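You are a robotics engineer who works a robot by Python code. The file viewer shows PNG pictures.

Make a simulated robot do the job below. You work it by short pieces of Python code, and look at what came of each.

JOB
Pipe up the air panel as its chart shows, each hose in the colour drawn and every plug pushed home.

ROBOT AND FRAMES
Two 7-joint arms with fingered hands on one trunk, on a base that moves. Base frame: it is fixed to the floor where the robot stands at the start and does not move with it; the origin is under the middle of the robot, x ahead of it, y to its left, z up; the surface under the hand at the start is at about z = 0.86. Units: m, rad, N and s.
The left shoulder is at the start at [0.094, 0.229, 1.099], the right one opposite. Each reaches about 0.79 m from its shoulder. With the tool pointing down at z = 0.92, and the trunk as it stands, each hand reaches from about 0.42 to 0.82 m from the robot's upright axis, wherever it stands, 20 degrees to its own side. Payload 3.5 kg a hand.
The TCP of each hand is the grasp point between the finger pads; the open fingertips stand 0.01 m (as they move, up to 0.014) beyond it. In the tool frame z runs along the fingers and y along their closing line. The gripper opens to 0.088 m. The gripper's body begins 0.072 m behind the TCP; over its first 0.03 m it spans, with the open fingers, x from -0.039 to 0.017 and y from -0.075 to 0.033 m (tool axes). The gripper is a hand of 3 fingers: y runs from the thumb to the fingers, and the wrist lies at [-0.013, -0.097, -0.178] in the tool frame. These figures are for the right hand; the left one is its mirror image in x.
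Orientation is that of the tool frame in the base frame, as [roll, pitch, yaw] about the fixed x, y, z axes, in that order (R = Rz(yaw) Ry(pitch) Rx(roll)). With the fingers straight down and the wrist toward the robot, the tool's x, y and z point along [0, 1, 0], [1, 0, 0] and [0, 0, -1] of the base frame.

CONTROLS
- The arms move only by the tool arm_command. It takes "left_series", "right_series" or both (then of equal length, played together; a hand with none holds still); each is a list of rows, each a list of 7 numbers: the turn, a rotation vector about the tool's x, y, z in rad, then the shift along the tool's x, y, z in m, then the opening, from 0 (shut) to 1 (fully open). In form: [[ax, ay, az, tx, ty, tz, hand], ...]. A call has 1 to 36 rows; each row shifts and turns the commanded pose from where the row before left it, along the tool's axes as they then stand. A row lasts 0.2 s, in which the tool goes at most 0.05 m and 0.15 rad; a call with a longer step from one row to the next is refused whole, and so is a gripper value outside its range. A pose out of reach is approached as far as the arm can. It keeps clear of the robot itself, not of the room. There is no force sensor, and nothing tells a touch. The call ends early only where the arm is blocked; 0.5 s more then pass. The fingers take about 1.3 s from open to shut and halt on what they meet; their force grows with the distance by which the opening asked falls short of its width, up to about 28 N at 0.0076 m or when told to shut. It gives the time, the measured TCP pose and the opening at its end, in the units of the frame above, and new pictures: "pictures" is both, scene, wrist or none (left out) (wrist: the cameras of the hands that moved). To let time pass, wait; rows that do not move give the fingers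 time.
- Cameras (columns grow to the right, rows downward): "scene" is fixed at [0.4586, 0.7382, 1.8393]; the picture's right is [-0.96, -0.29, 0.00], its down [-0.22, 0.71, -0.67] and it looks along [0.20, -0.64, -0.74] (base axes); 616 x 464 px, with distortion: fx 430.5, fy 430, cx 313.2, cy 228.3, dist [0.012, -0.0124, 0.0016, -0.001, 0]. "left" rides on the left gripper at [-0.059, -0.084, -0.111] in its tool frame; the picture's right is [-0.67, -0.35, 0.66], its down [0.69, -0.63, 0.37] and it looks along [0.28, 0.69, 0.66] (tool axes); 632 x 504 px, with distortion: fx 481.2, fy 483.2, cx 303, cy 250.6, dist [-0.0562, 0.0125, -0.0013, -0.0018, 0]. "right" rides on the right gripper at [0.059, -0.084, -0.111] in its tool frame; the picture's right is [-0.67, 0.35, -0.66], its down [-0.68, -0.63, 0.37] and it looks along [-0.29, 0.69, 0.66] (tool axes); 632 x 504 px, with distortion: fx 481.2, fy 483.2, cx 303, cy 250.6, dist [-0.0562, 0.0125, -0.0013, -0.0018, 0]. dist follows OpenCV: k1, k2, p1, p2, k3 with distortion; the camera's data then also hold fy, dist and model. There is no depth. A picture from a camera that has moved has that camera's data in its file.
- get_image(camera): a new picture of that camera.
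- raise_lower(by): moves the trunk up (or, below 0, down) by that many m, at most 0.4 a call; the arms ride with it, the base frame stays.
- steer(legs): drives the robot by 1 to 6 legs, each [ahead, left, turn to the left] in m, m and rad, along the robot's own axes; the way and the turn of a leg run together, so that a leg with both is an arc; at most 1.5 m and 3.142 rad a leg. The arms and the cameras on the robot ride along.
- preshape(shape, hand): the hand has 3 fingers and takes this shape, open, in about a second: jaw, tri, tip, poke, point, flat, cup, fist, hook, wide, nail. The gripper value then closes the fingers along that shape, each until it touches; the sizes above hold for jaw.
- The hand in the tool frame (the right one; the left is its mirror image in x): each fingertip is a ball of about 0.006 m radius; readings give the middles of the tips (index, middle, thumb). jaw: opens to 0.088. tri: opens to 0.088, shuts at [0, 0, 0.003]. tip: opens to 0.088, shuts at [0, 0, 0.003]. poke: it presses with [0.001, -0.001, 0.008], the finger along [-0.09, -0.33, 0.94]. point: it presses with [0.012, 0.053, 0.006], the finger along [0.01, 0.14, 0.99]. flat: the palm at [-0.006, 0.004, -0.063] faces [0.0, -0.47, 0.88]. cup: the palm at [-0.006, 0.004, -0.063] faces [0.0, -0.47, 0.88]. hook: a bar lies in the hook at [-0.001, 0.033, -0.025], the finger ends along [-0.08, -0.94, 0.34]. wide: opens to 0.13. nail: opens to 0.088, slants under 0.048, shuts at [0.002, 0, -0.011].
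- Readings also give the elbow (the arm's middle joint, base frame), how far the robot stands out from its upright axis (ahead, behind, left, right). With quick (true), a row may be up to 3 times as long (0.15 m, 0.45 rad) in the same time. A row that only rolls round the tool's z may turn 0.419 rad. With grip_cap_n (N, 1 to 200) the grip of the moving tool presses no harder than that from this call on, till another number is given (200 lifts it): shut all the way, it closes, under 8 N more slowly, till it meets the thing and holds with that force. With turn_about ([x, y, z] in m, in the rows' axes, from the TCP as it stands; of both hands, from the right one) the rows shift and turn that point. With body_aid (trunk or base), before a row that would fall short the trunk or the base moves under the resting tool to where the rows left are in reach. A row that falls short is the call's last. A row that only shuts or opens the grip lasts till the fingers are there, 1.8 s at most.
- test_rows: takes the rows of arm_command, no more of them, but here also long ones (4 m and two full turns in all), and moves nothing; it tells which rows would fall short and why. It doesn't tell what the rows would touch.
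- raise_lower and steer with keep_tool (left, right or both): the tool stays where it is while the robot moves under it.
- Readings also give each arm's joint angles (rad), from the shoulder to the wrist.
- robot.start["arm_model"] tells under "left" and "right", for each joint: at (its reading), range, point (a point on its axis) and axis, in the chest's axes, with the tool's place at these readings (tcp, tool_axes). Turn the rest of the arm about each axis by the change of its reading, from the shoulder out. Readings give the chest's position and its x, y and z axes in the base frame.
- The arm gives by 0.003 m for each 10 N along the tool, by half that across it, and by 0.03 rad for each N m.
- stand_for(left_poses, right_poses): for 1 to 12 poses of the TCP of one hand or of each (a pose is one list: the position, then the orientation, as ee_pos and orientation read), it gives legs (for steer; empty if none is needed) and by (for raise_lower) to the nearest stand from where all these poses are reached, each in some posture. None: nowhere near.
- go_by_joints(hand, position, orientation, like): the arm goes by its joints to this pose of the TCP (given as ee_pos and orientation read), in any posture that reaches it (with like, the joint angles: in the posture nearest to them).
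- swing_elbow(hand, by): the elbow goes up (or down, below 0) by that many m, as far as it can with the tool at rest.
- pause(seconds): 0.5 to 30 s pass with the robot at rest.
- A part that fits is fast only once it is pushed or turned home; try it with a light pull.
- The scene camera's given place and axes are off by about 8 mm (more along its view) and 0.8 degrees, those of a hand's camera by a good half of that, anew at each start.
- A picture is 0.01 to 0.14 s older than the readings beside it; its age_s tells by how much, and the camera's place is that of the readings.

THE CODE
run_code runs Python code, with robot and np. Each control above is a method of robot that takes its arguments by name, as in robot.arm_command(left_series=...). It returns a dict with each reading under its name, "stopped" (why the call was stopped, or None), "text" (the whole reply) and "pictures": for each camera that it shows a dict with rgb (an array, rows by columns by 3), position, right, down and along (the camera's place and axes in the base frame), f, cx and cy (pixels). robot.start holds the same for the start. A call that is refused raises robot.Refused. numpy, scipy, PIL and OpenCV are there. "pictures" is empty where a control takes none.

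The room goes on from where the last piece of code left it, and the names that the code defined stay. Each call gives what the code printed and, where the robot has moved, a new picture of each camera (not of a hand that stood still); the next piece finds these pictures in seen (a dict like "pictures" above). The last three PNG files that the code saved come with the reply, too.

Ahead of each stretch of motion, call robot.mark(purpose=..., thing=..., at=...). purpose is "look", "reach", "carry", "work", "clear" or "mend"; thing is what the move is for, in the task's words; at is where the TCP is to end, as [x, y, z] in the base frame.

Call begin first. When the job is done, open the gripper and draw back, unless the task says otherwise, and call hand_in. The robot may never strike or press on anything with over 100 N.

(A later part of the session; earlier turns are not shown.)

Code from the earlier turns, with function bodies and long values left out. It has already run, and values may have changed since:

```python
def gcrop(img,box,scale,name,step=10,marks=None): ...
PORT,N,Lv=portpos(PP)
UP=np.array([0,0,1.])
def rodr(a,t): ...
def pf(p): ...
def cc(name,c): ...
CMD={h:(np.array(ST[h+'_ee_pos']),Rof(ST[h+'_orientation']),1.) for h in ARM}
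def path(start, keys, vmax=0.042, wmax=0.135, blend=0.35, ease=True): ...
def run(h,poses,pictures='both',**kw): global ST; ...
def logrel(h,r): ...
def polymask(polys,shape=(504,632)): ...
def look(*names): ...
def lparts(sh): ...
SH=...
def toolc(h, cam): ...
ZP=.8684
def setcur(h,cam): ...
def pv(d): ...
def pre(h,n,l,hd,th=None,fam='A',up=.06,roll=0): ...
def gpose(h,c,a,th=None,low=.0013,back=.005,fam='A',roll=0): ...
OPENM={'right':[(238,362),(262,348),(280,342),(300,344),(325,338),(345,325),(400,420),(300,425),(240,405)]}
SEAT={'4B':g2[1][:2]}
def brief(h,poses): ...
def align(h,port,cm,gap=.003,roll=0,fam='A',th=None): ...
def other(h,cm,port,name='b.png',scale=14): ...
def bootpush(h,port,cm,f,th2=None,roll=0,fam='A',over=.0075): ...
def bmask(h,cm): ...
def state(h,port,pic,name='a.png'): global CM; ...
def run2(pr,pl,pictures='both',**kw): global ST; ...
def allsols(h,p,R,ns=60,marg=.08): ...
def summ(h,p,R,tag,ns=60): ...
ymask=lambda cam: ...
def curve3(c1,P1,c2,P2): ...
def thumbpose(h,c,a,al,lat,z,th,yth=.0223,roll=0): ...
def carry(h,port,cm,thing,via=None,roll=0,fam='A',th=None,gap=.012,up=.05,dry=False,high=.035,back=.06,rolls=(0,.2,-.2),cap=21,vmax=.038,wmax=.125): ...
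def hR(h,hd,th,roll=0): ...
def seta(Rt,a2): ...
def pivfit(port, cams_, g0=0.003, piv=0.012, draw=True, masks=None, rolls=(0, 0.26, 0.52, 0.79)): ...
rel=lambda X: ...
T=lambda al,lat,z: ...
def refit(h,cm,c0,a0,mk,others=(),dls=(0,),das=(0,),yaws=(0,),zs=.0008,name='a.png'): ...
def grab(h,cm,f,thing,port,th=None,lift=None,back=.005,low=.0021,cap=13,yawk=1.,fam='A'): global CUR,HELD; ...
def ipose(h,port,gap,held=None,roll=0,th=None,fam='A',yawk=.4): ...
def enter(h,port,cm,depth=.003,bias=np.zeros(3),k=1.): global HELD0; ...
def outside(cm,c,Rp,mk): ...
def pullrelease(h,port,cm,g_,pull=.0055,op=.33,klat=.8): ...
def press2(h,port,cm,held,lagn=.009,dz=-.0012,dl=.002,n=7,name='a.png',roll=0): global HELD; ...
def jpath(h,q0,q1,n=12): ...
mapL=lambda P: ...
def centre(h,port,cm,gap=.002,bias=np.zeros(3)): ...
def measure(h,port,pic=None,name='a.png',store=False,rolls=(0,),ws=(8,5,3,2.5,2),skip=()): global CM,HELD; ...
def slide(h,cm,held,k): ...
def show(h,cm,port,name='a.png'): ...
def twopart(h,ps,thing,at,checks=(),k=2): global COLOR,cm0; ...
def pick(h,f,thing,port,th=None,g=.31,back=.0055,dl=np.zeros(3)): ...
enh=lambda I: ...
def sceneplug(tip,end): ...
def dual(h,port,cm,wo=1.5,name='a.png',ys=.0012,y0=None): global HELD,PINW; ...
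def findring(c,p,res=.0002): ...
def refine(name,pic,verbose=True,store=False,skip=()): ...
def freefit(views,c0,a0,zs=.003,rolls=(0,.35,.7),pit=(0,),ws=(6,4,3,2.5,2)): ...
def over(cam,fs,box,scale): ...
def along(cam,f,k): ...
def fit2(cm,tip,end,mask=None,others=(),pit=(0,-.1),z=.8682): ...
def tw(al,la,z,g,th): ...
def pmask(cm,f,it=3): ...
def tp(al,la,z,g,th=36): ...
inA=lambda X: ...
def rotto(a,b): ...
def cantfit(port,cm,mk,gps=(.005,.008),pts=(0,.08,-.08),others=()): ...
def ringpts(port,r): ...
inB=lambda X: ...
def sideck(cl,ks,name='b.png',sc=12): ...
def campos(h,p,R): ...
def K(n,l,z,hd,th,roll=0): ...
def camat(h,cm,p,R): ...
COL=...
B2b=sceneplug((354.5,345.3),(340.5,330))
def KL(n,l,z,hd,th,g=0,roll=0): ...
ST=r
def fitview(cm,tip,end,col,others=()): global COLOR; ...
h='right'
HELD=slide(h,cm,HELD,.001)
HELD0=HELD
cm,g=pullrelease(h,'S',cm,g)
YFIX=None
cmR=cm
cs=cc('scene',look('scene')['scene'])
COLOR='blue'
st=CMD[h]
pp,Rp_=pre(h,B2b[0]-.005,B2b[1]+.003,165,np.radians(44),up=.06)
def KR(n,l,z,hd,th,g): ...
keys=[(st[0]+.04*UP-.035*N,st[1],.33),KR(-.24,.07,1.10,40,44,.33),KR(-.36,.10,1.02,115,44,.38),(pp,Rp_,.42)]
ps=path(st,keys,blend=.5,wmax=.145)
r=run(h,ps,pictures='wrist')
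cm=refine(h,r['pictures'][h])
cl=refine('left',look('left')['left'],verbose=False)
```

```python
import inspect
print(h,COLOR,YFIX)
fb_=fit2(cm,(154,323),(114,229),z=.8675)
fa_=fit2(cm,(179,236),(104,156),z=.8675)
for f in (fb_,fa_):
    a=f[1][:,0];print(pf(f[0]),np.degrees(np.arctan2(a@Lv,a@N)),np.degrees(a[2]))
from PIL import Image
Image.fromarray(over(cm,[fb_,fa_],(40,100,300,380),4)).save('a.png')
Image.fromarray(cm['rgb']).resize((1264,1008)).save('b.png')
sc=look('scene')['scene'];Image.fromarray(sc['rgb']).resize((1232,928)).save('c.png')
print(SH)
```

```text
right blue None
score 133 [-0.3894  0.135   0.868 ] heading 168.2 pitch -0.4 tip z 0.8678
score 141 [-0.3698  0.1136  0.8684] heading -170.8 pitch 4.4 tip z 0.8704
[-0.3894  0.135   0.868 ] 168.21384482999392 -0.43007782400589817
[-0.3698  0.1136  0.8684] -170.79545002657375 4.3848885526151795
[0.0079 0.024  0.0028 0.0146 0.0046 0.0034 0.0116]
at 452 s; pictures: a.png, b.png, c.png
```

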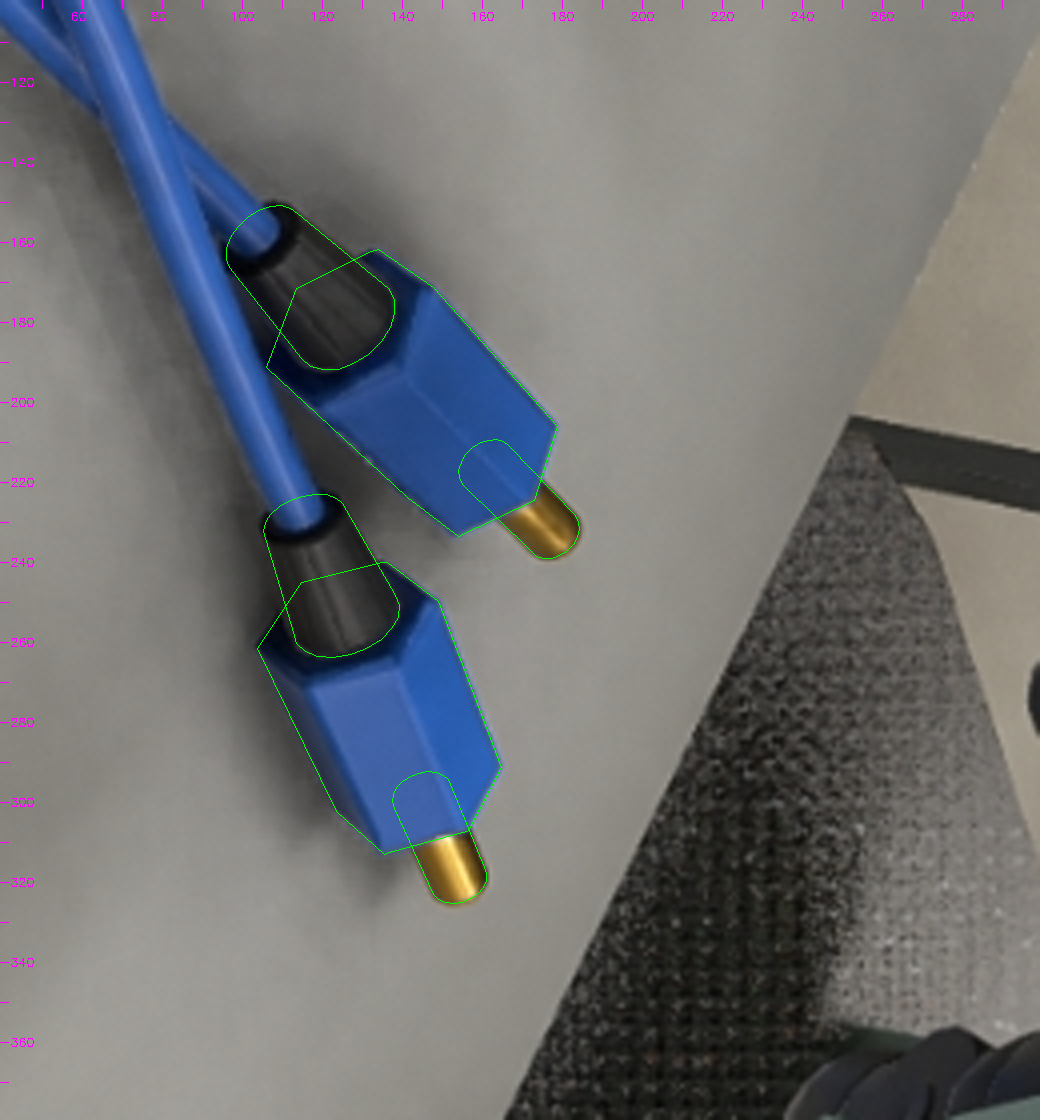

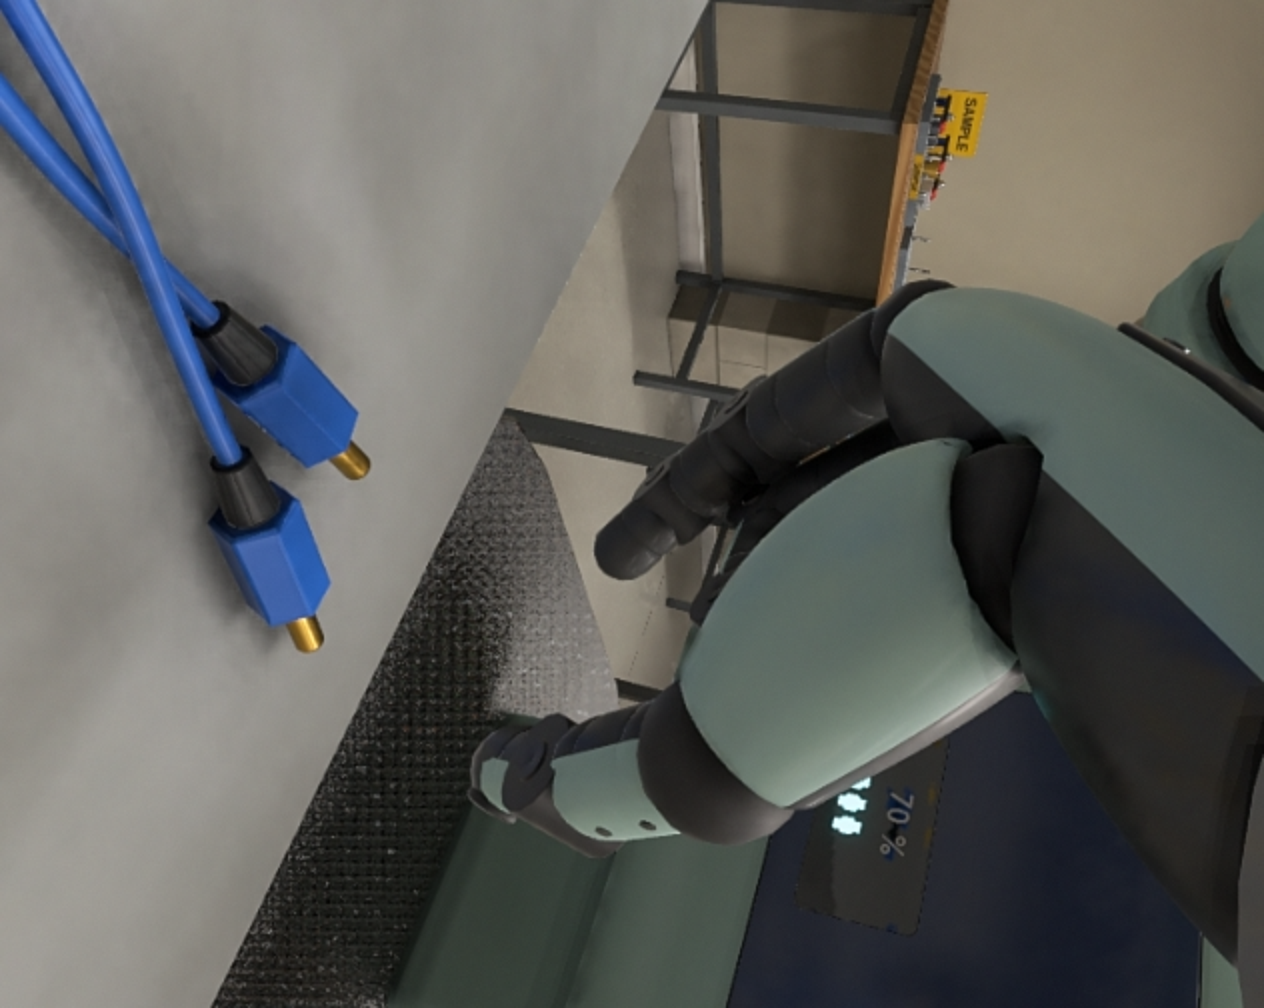

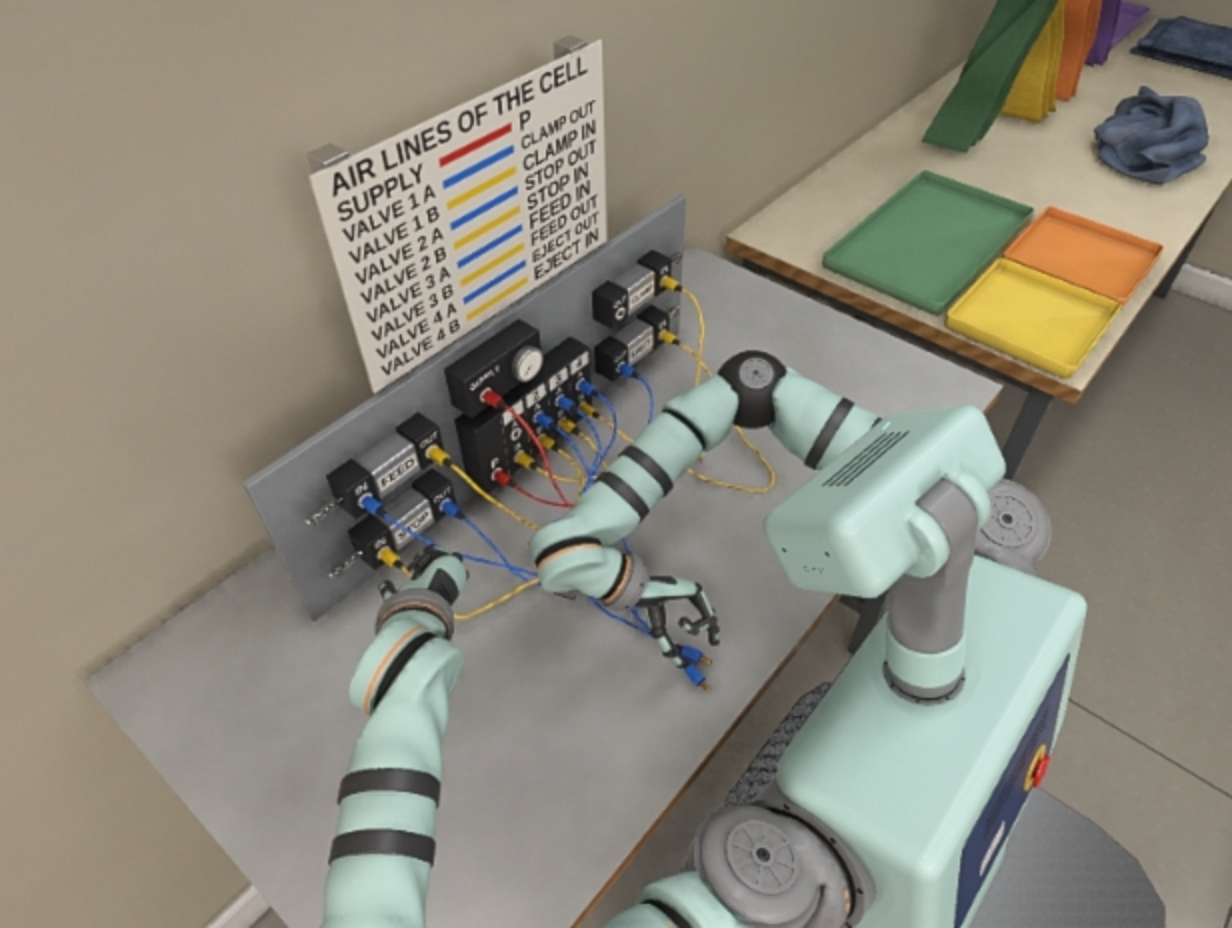

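```python
p,R=toolc(h,cm);print(pf(p+R@[0,0,.0033]),ST['right_fingertips'])
```

```text
[-0.3905  0.1366  0.9289] [[0.0005, 0.0238, 0.0038], [-0.0073, -0.0027, -0.0397], [0.0007, -0.0254, 0.0022]]
at 452 s; pictures: none, as the robot has not moved
```

```python
setcur(h,cm);c0=np.r_[fb_[0][:2],ZP];a0=fb_[1][:,0].copy();a0[2]=0;a0/=np.linalg.norm(a0);s0=np.cross(UP,a0)
def G(al,la,up,yaw,th,g):
    p_,R_=gpose(h,c0+al*a0+la*s0,rodr(UP,np.radians(yaw))@a0,np.radians(th),.0021,0.);return (p_+up*UP,R_,g)
k1=[G(.011,-.002,.022,0,48,.31),G(.0105,-.002,0,0,48,.31)]
ps=path(CMD[h],k1,vmax=.022,wmax=.1,blend=.4)
k2=[G(.008,-.011,0,-2,48,.31),G(.001,-.021,0,-6,47,.31),G(-.003,-.027,0,-9,46,.31),G(-.006,-.0205,0,-10,46,.31)]
ps+=path(ps[-1],k2,vmax=.006,wmax=.1,blend=.3,ease=False)
print(ZP,len(ps),brief(h,ps))
robot.mark(purpose='reach',thing='plug of the last blue hose',at=list(ps[-1][0]))
r=run(h,ps,pictures='wrist');logrel(h,r);print(r[h+'_fingertips'])
cm=refine(h,r['pictures'][h],store=False)
Image.fromarray(gcrop(cm['rgb'],(120,130,420,430),3,None)).save('a.png')
```

```text
0.8684 10 every row is in reach
right t 454.0 rows 10 stopped None err n,l,z mm [-1.2  0.5  0.4] rot mrad [-1.  -7.1 -1.6] open 0.0284 q [ 1.87  0.36 -1.64  1.44 -1.45  2.26 -0.91]
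[[-0.0004, 0.0177, 0.0029], [-0.0067, -0.0028, -0.0402], [-0.0007, -0.0224, 0.0023]]
right no ports
at 454 s; pictures: scene, right, a.png
```

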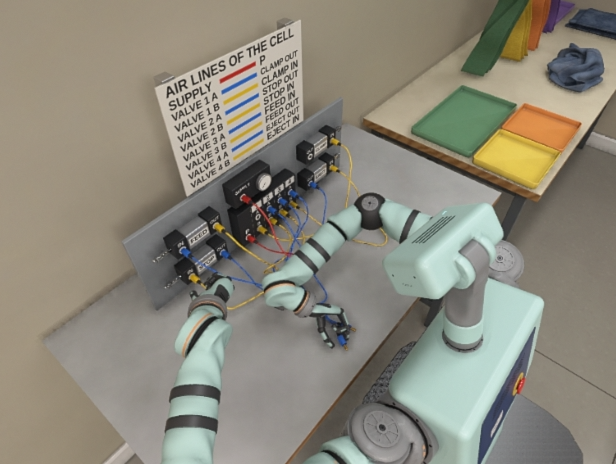

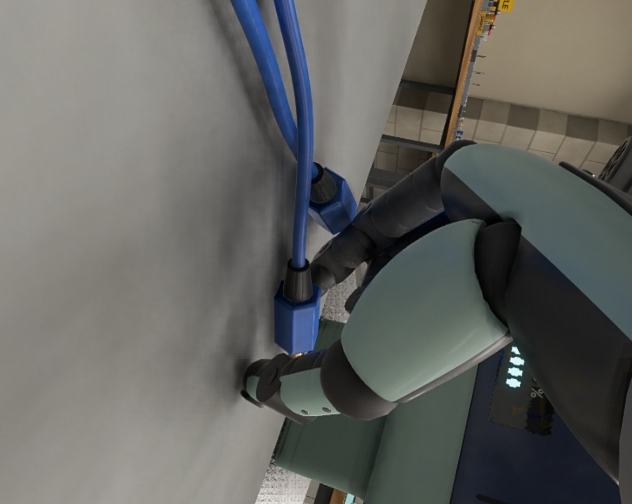

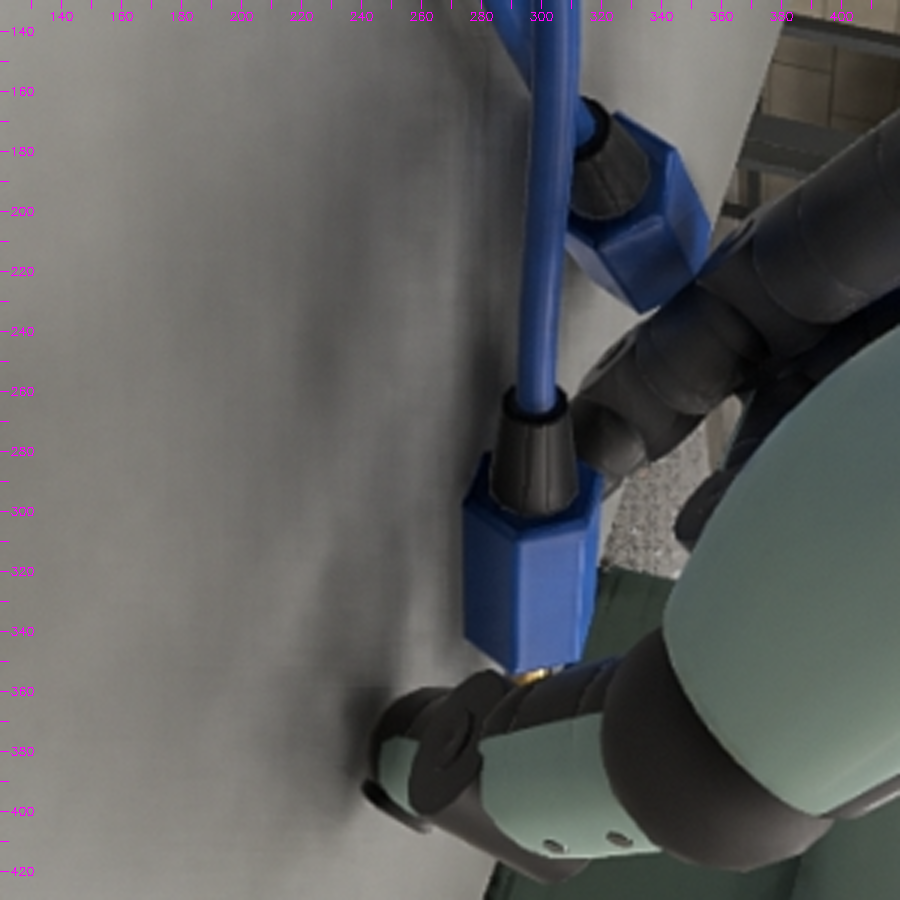

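```python
a1=rodr(UP,np.radians(-14))@a0
f=refit(h,cm,np.r_[(c0-.021*s0)[:2],.868],a1,polymask([OPENM[h]]),dls=(-.003,0,.003),das=(-.003,0,.003),yaws=(0,-.15,.15))
```

```text
score 89 [-0.3799  0.1516  0.8672] plug vs tips: ahead -1.8 left 2.1 up 2.1 yaw -3.3 pitch 0.4 tips z 0.8650
at 454 s; pictures: a.png
```

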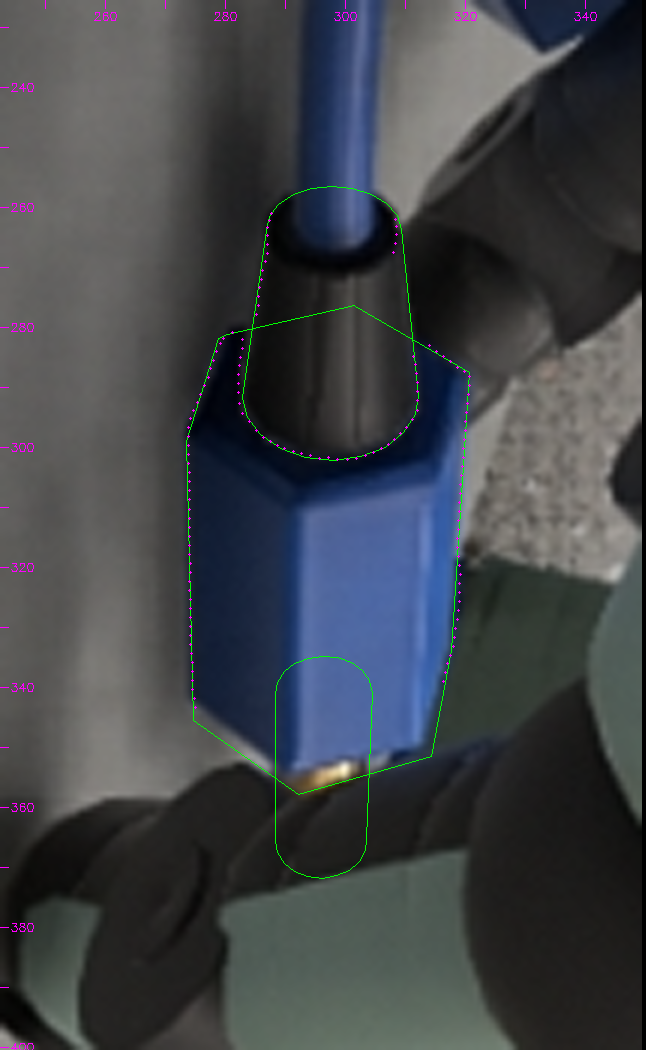

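```python
Image.fromarray(over(cm,[f,fa_],(240,130,400,400),4)).save('a.png')
fa2=fit2(cm,(345,232),(315,171),z=.8675,mask=polymask([OPENM[h]]))
a1=f[1][:,0];s1=np.cross(UP,a1)
for F in (fa_,fa2):
    X=np.vstack([F[0]+Y@F[1].T for Y in lparts(SH)]);d=X-f[0];u=np.c_[d@a1,d@s1]
    i=np.argmin(np.linalg.norm(u-[-.008,.016],axis=1));print(np.round(u[i]*1e3,1))
Image.fromarray(over(cm,[f,fa2],(240,130,400,400),4)).save('b.png')
```

```text
score 75 [-0.3691  0.1122  0.8669] heading -167.3 pitch 4.6 tip z 0.8691
[-11.6  29.9]
[-12.8  31.7]
at 454 s; pictures: a.png, b.png
```

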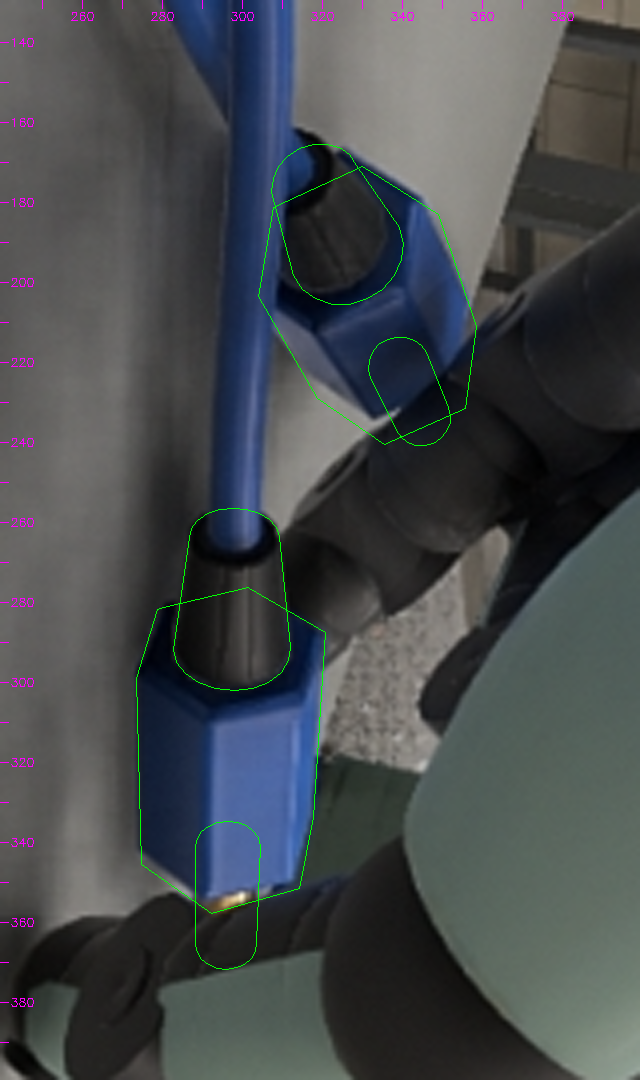

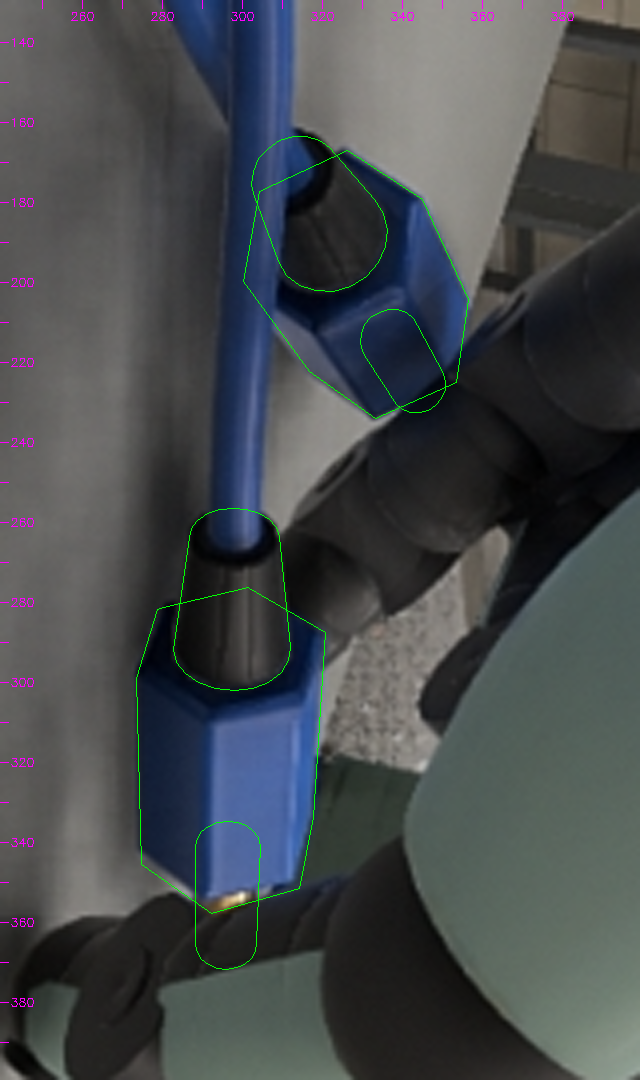

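```python
cm=grab(h,cm,f,'blue hose plug to VALVE 1 A','1A',np.radians(46),back=.006,low=.0027)
print(HELD[0]*1e3,HELD[1][:,0])
```

```text
right t 456.7 rows 10 stopped None err n,l,z mm [ 1.9 -0.2 -0.5] rot mrad [6.6 8.9 0.9] open 0.0146 q [ 1.9   0.43 -1.6   1.48 -1.42  2.27 -0.84]
[[0.0015, 0.0112, 0.0025], [-0.0071, -0.0025, -0.0501], [0.0004, -0.0113, 0.0028]]
right no ports
in tool c [-5.9 -1.4  7.3] a [-0.743  0.011  0.67 ] tilt 42.0 | vs tips: ahead 8.2 up 1.2 lat -1.4 score 58 edges 80 pin edges 10 pin px out/miss/in (0, 1, 36)
pinch y mm -1.5
[-5.9289 -1.4361  7.2948] [-0.7425  0.0114  0.6697]
at 457 s; pictures: scene, right, a.png
```

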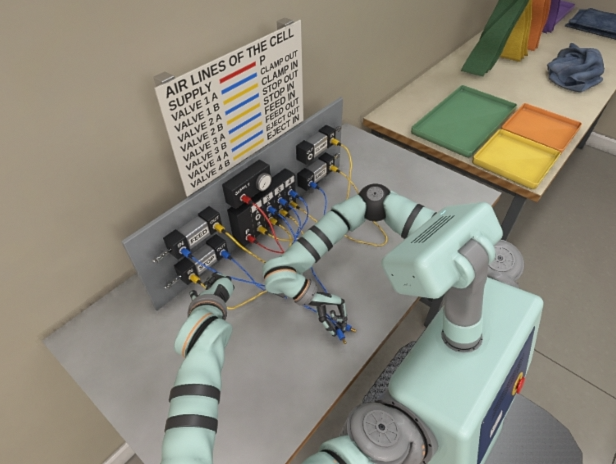

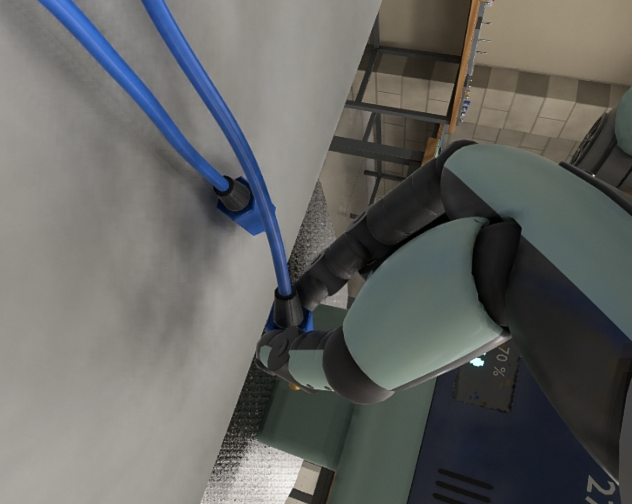

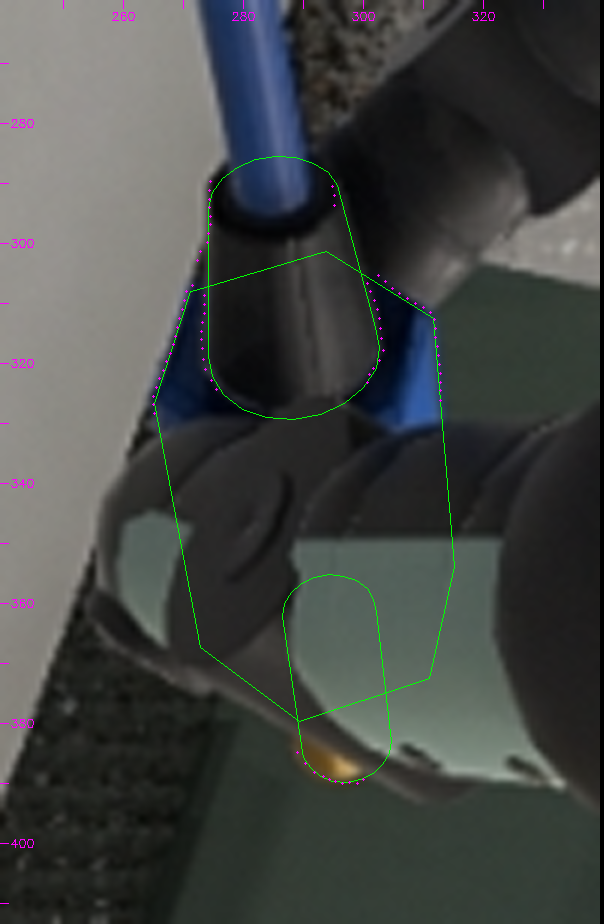

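```python
print({k:pf(PORT[k]) for k in ('S','P','1A','1B','2A','CO')})
via=[K(-.35,.09,1.0,140,46),K(-.25,.02,1.08,65,46)]
carry(h,'1A',cm,'blue hose plug to VALVE 1 A',via=via,back=.05,high=.035,cap=19,vmax=.036,wmax=.13,dry=True)
cl=look('left')['left'];Image.fromarray(cl['rgb']).resize((1264,1008)).save('a.png')
```

```text
{'S': array([-0.0001,  0.0851,  1.072 ]), 'P': array([0.    , 0.0901, 0.9219]), '1A': array([0.    , 0.045 , 0.9679]), '1B': array([0.    , 0.045 , 0.9219]), '2A': array([0.    , 0.    , 0.9679]), 'CO': array([-0.    , -0.1832,  1.045 ])}
25 every row is in reach
at 457 s; pictures: scene, a.png
```

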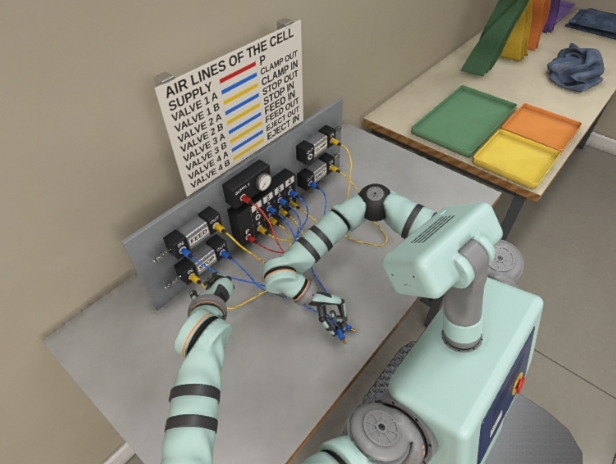

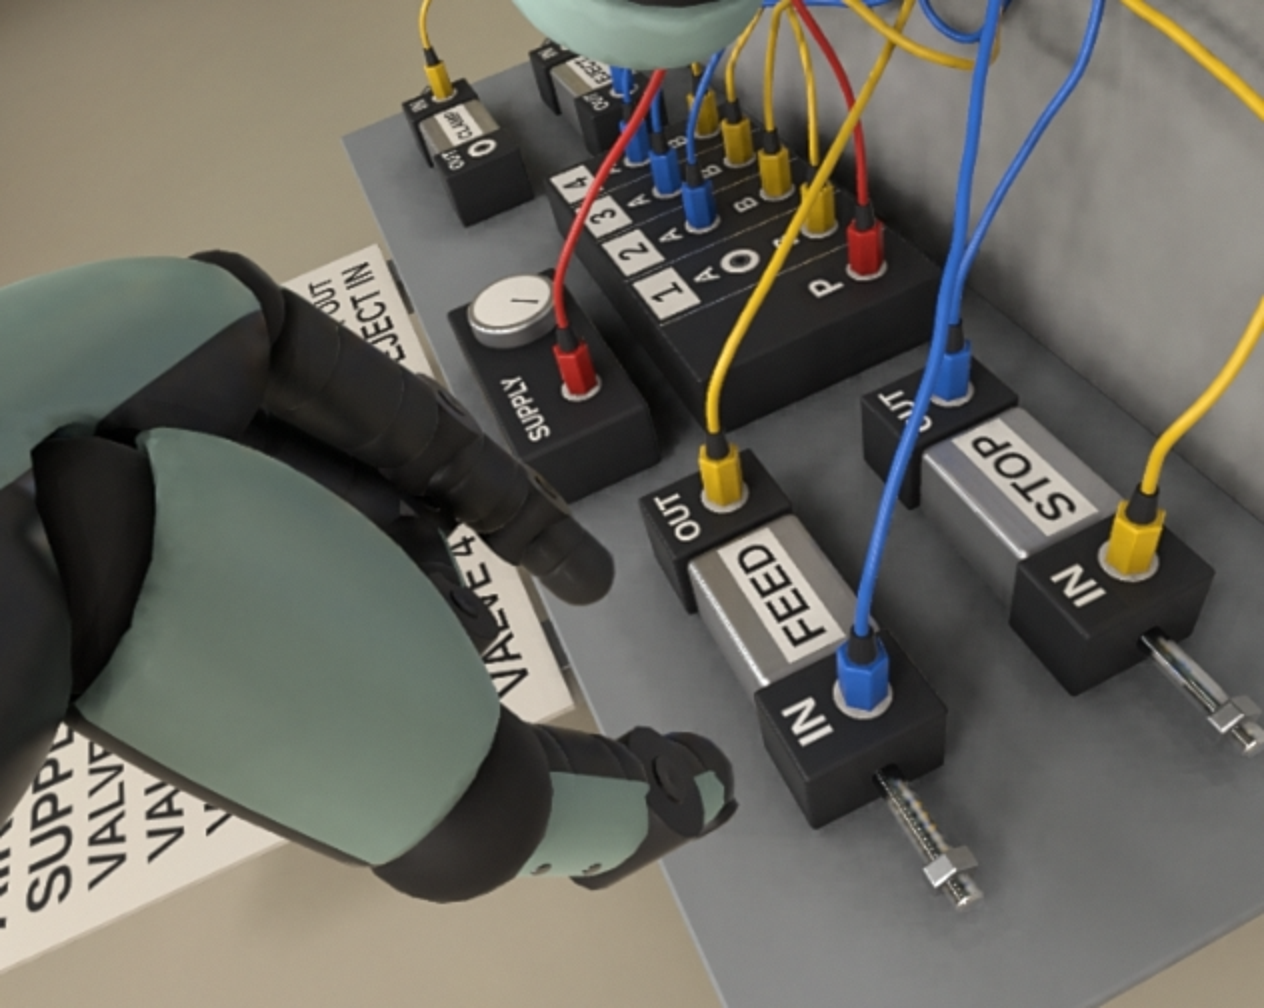

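```python
cm=carry(h,'1A',cm,'blue hose plug to VALVE 1 A',via=via,back=.05,high=.035,cap=19,vmax=.036,wmax=.13)
other(h,cm,'1A')
```

```text
25 every row is in reach
right t 462.8 rows 25 stopped None err n,l,z mm [2.7 3.6 1.7] rot mrad [ 1.8  2.9 -5.1] open 0.0142 q [ 2.19  1.01 -2.02  1.63 -1.15  0.26  2.09]
[[0.0001, 0.011, 0.0034], [-0.0071, -0.0025, -0.0501], [0.0018, -0.0104, 0.0018]]
right ['1A', '2B', 'P', 'SO', '1B'] pose corr [ 0.1  0.4  0.1 -0.1 -0.3  0.2] res px [0.07 0.07 0.12 0.08 0.23]
in tool c [-6.3 -0.8  7.4] a [-0.849 -0.121  0.513] tilt 30.9 | vs tips: ahead 8.7 up -0.3 lat -1.1 score 65 edges 86 pin edges 25 pin px out/miss/in (0, 33, 158)
pinch y mm 0.2
pin tip from port n,l,z mm [-9.2   0.57  6.38] axis yaw,pitch deg [-7.  10.7]
px per mm n,l,z [array([0.12, 0.82]), array([0.44, 0.45]), array([-0.87,  0.38])]
at 463 s; pictures: scene, right, a.png, b.png
```

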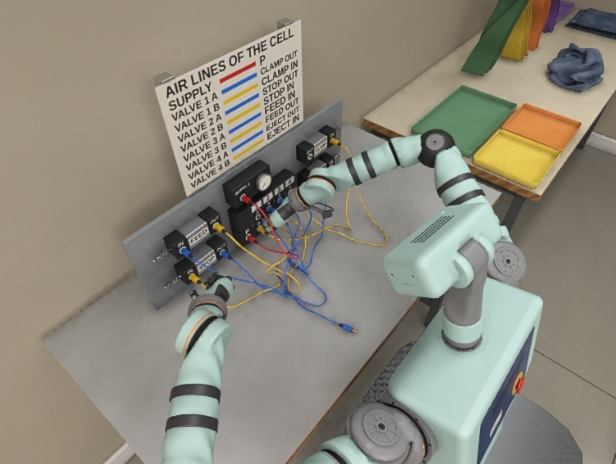

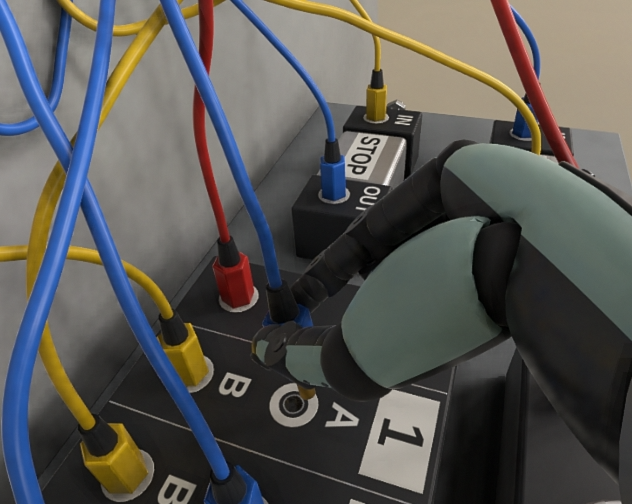

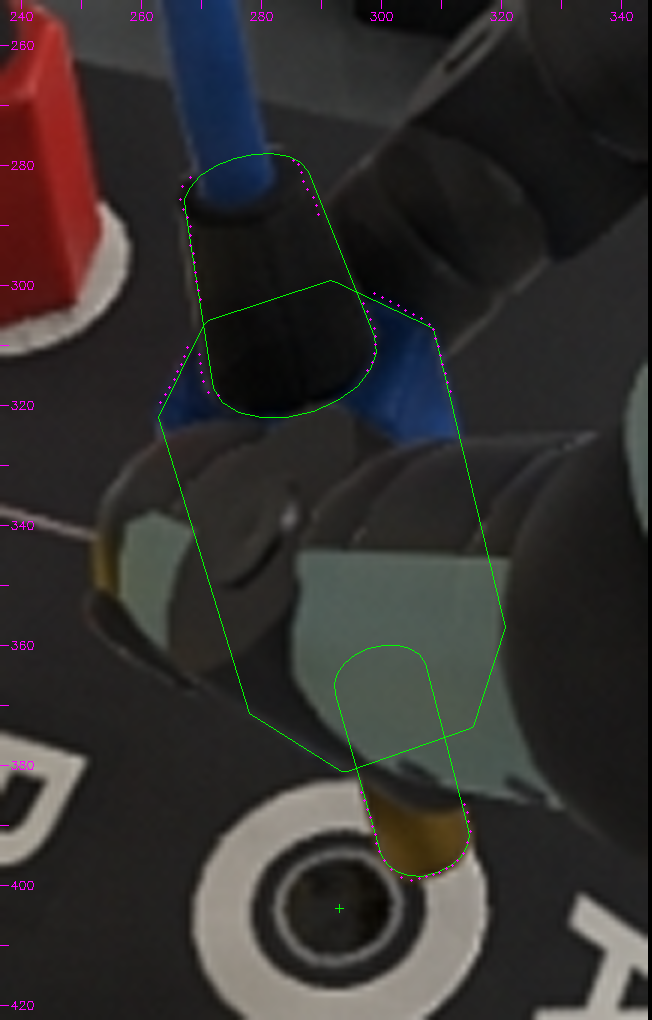

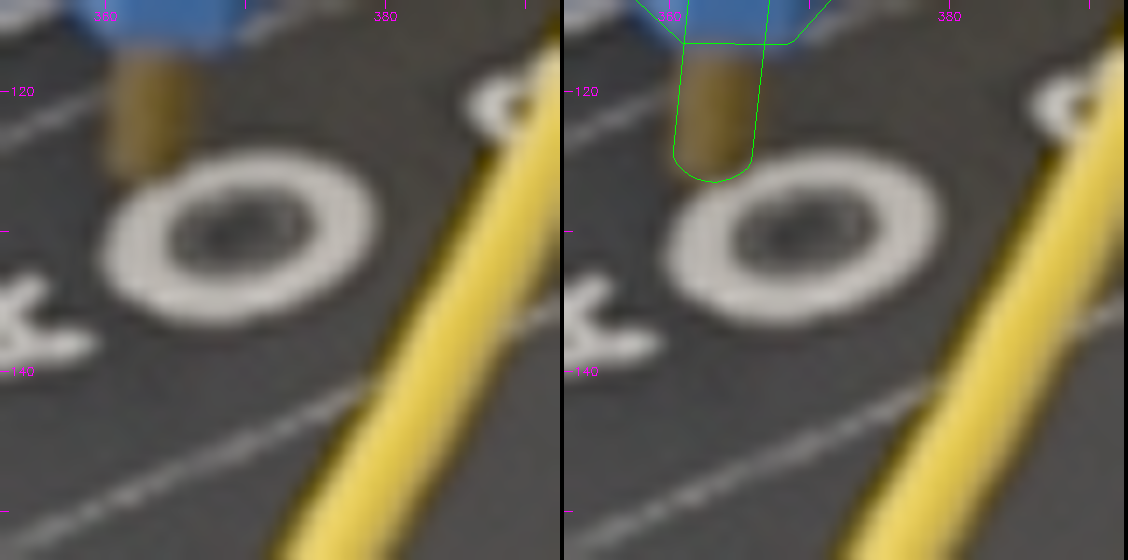

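```python
dual(h,'1A',cm,ys=.003,y0=0.)
ct,at=HELD[0],HELD[1][:,0];print('y',(ct-at*((ct-[0,0,.003])@at))[1]*1e3,'tilt',np.degrees(np.arctan2(at[2],-at[0])))
```

```text
edges [89, 52] rms [0.36, 0.46]
tip [-9.4  0.4  6.5] yaw,pitch [-7.8 11.1] c [-6.1667 -0.6356  7.3301]
y 0.37569644336662633 tilt 30.68271172746648
at 463 s; pictures: a.png
```

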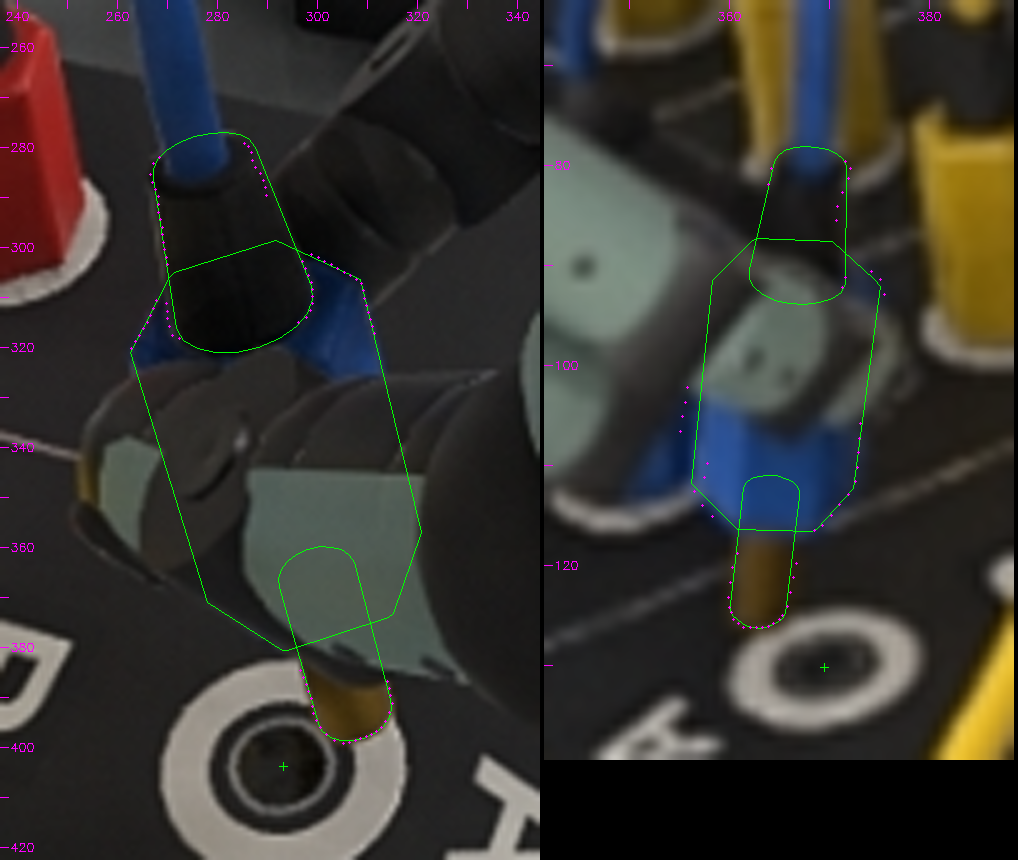

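```python
YFIX=.0002
cm=align(h,'1A',cm,gap=.0035)
other(h,cm,'1A')
```

```text
right t 464.3 rows 5 stopped None err n,l,z mm [-2.1 -0.8 -1.9] rot mrad [-1.8 -0.2  4.9] open 0.0133 q [ 2.03  0.99 -1.76  1.42 -0.98  0.67  1.7 ]
right ['1A', 'SO', '1B'] pose corr [ 0.1 -0.1  0.5  0.  -0.1  0. ] res px [0.01 0.09 0.11]
in tool c [-7.  -0.8  7.3] a [-0.869 -0.073  0.489] tilt 29.3 | vs tips: ahead 9.2 up -0.3 lat -0.0 score 76 edges 92 pin edges 18 pin px out/miss/in (0, 0, 107)
slid along the ray mm 0.7
pin tip from port n,l,z mm [-3.76  1.61 -0.28] axis yaw,pitch deg [-1.2  1.3]
px per mm n,l,z [array([0.13, 0.82]), array([0.45, 0.46]), array([-0.87,  0.38])]
at 464 s; pictures: scene, right, a.png, b.png
```

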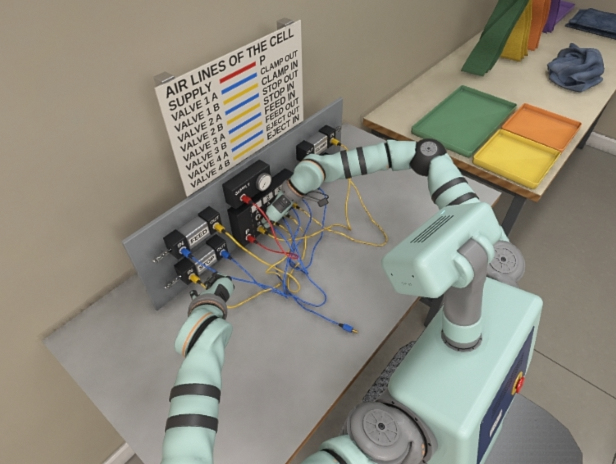

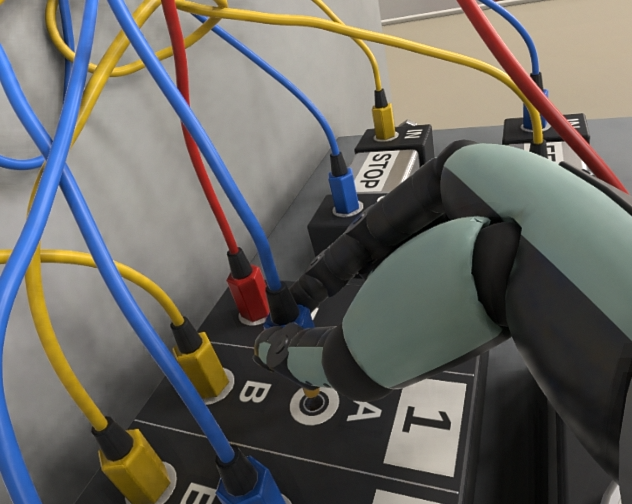

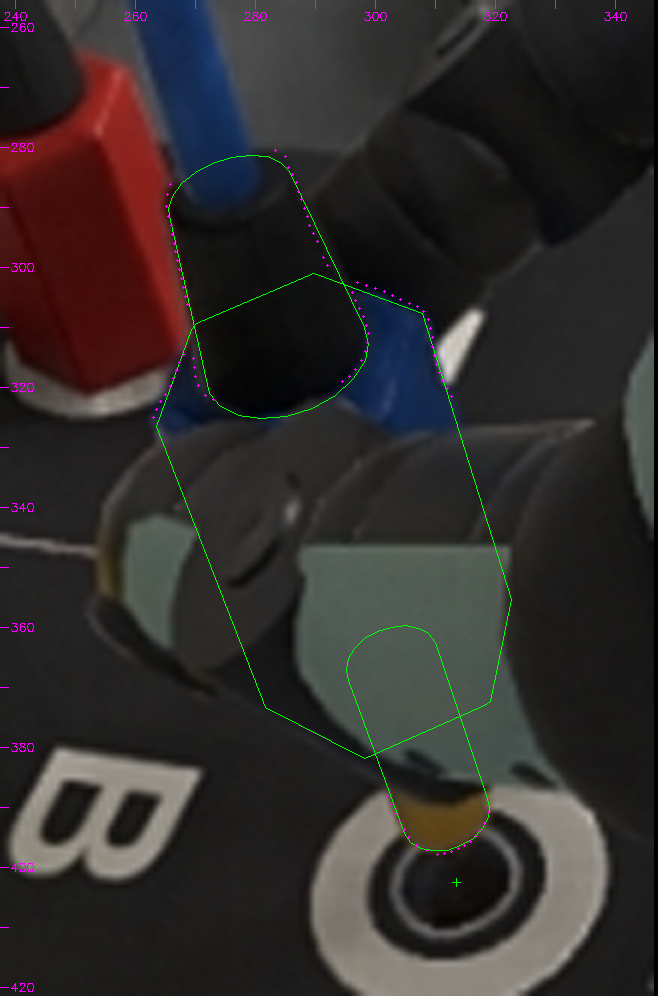

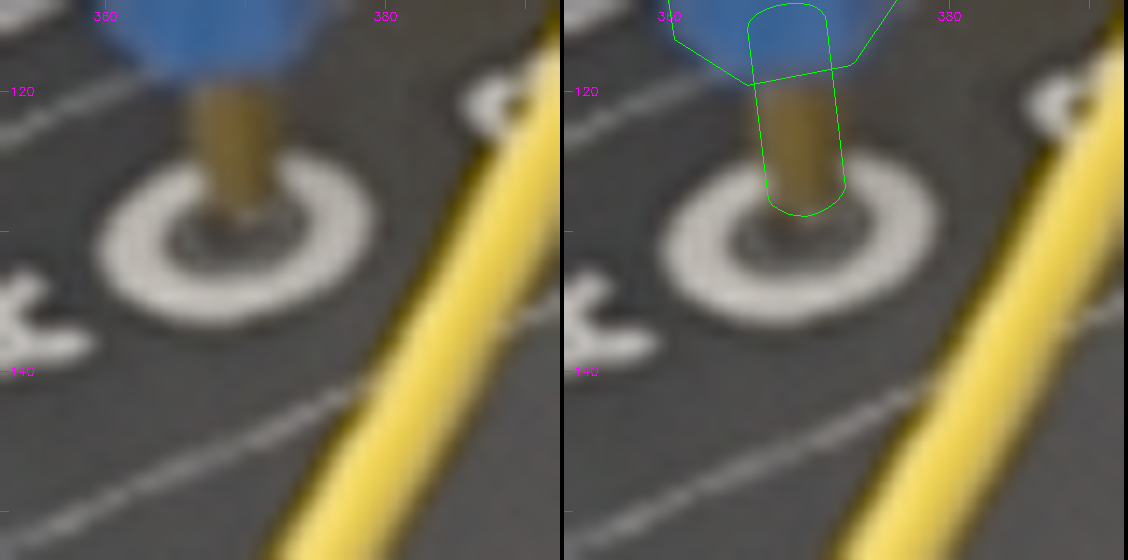

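```python
dual(h,'1A',cm,ys=.002,y0=0.,name='b.png')
cm=enter(h,'1A',cm,depth=.005)
other(h,cm,'1A')
```

```text
edges [89, 50] rms [0.37, 0.36]
tip [-4.   1.3 -0.1] yaw,pitch [-1.8  1.7] c [-7.0951 -0.3744  7.6534]
right t 465.6 rows 4 stopped None err n,l,z mm [ 0.1 -0.5 -1.8] rot mrad [-0.2 -2.2  1.3] open 0.0145 q [ 2.01  0.97 -1.75  1.38 -0.98  0.69  1.66]
[  1.2  10.2   1.8  -0.1 -12.3   1.9]
right ['1A', '2B', 'SO', '1B'] pose corr [ 0.2  0.4  0.1 -0.5 -0.4 -0.2] res px [0.02 0.04 0.1  0.08]
in tool c [-7.  -0.4  7.2] a [-0.878 -0.037  0.477] tilt 28.5 | vs tips: ahead 9.2 up -1.1 lat 0.6 score 46 edges 77 pin edges 0 pin px out/miss/in (0, 5, 0)
slid along the ray mm 0.6
pin tip from port n,l,z mm [ 4.35  0.94 -0.46] axis yaw,pitch deg [0.8 2.3]
lag [0.8 0.5 0.9]
px per mm n,l,z [array([0.13, 0.82]), array([0.45, 0.46]), array([-0.87,  0.38])]
at 466 s; pictures: scene, right, a.png, b.png
```

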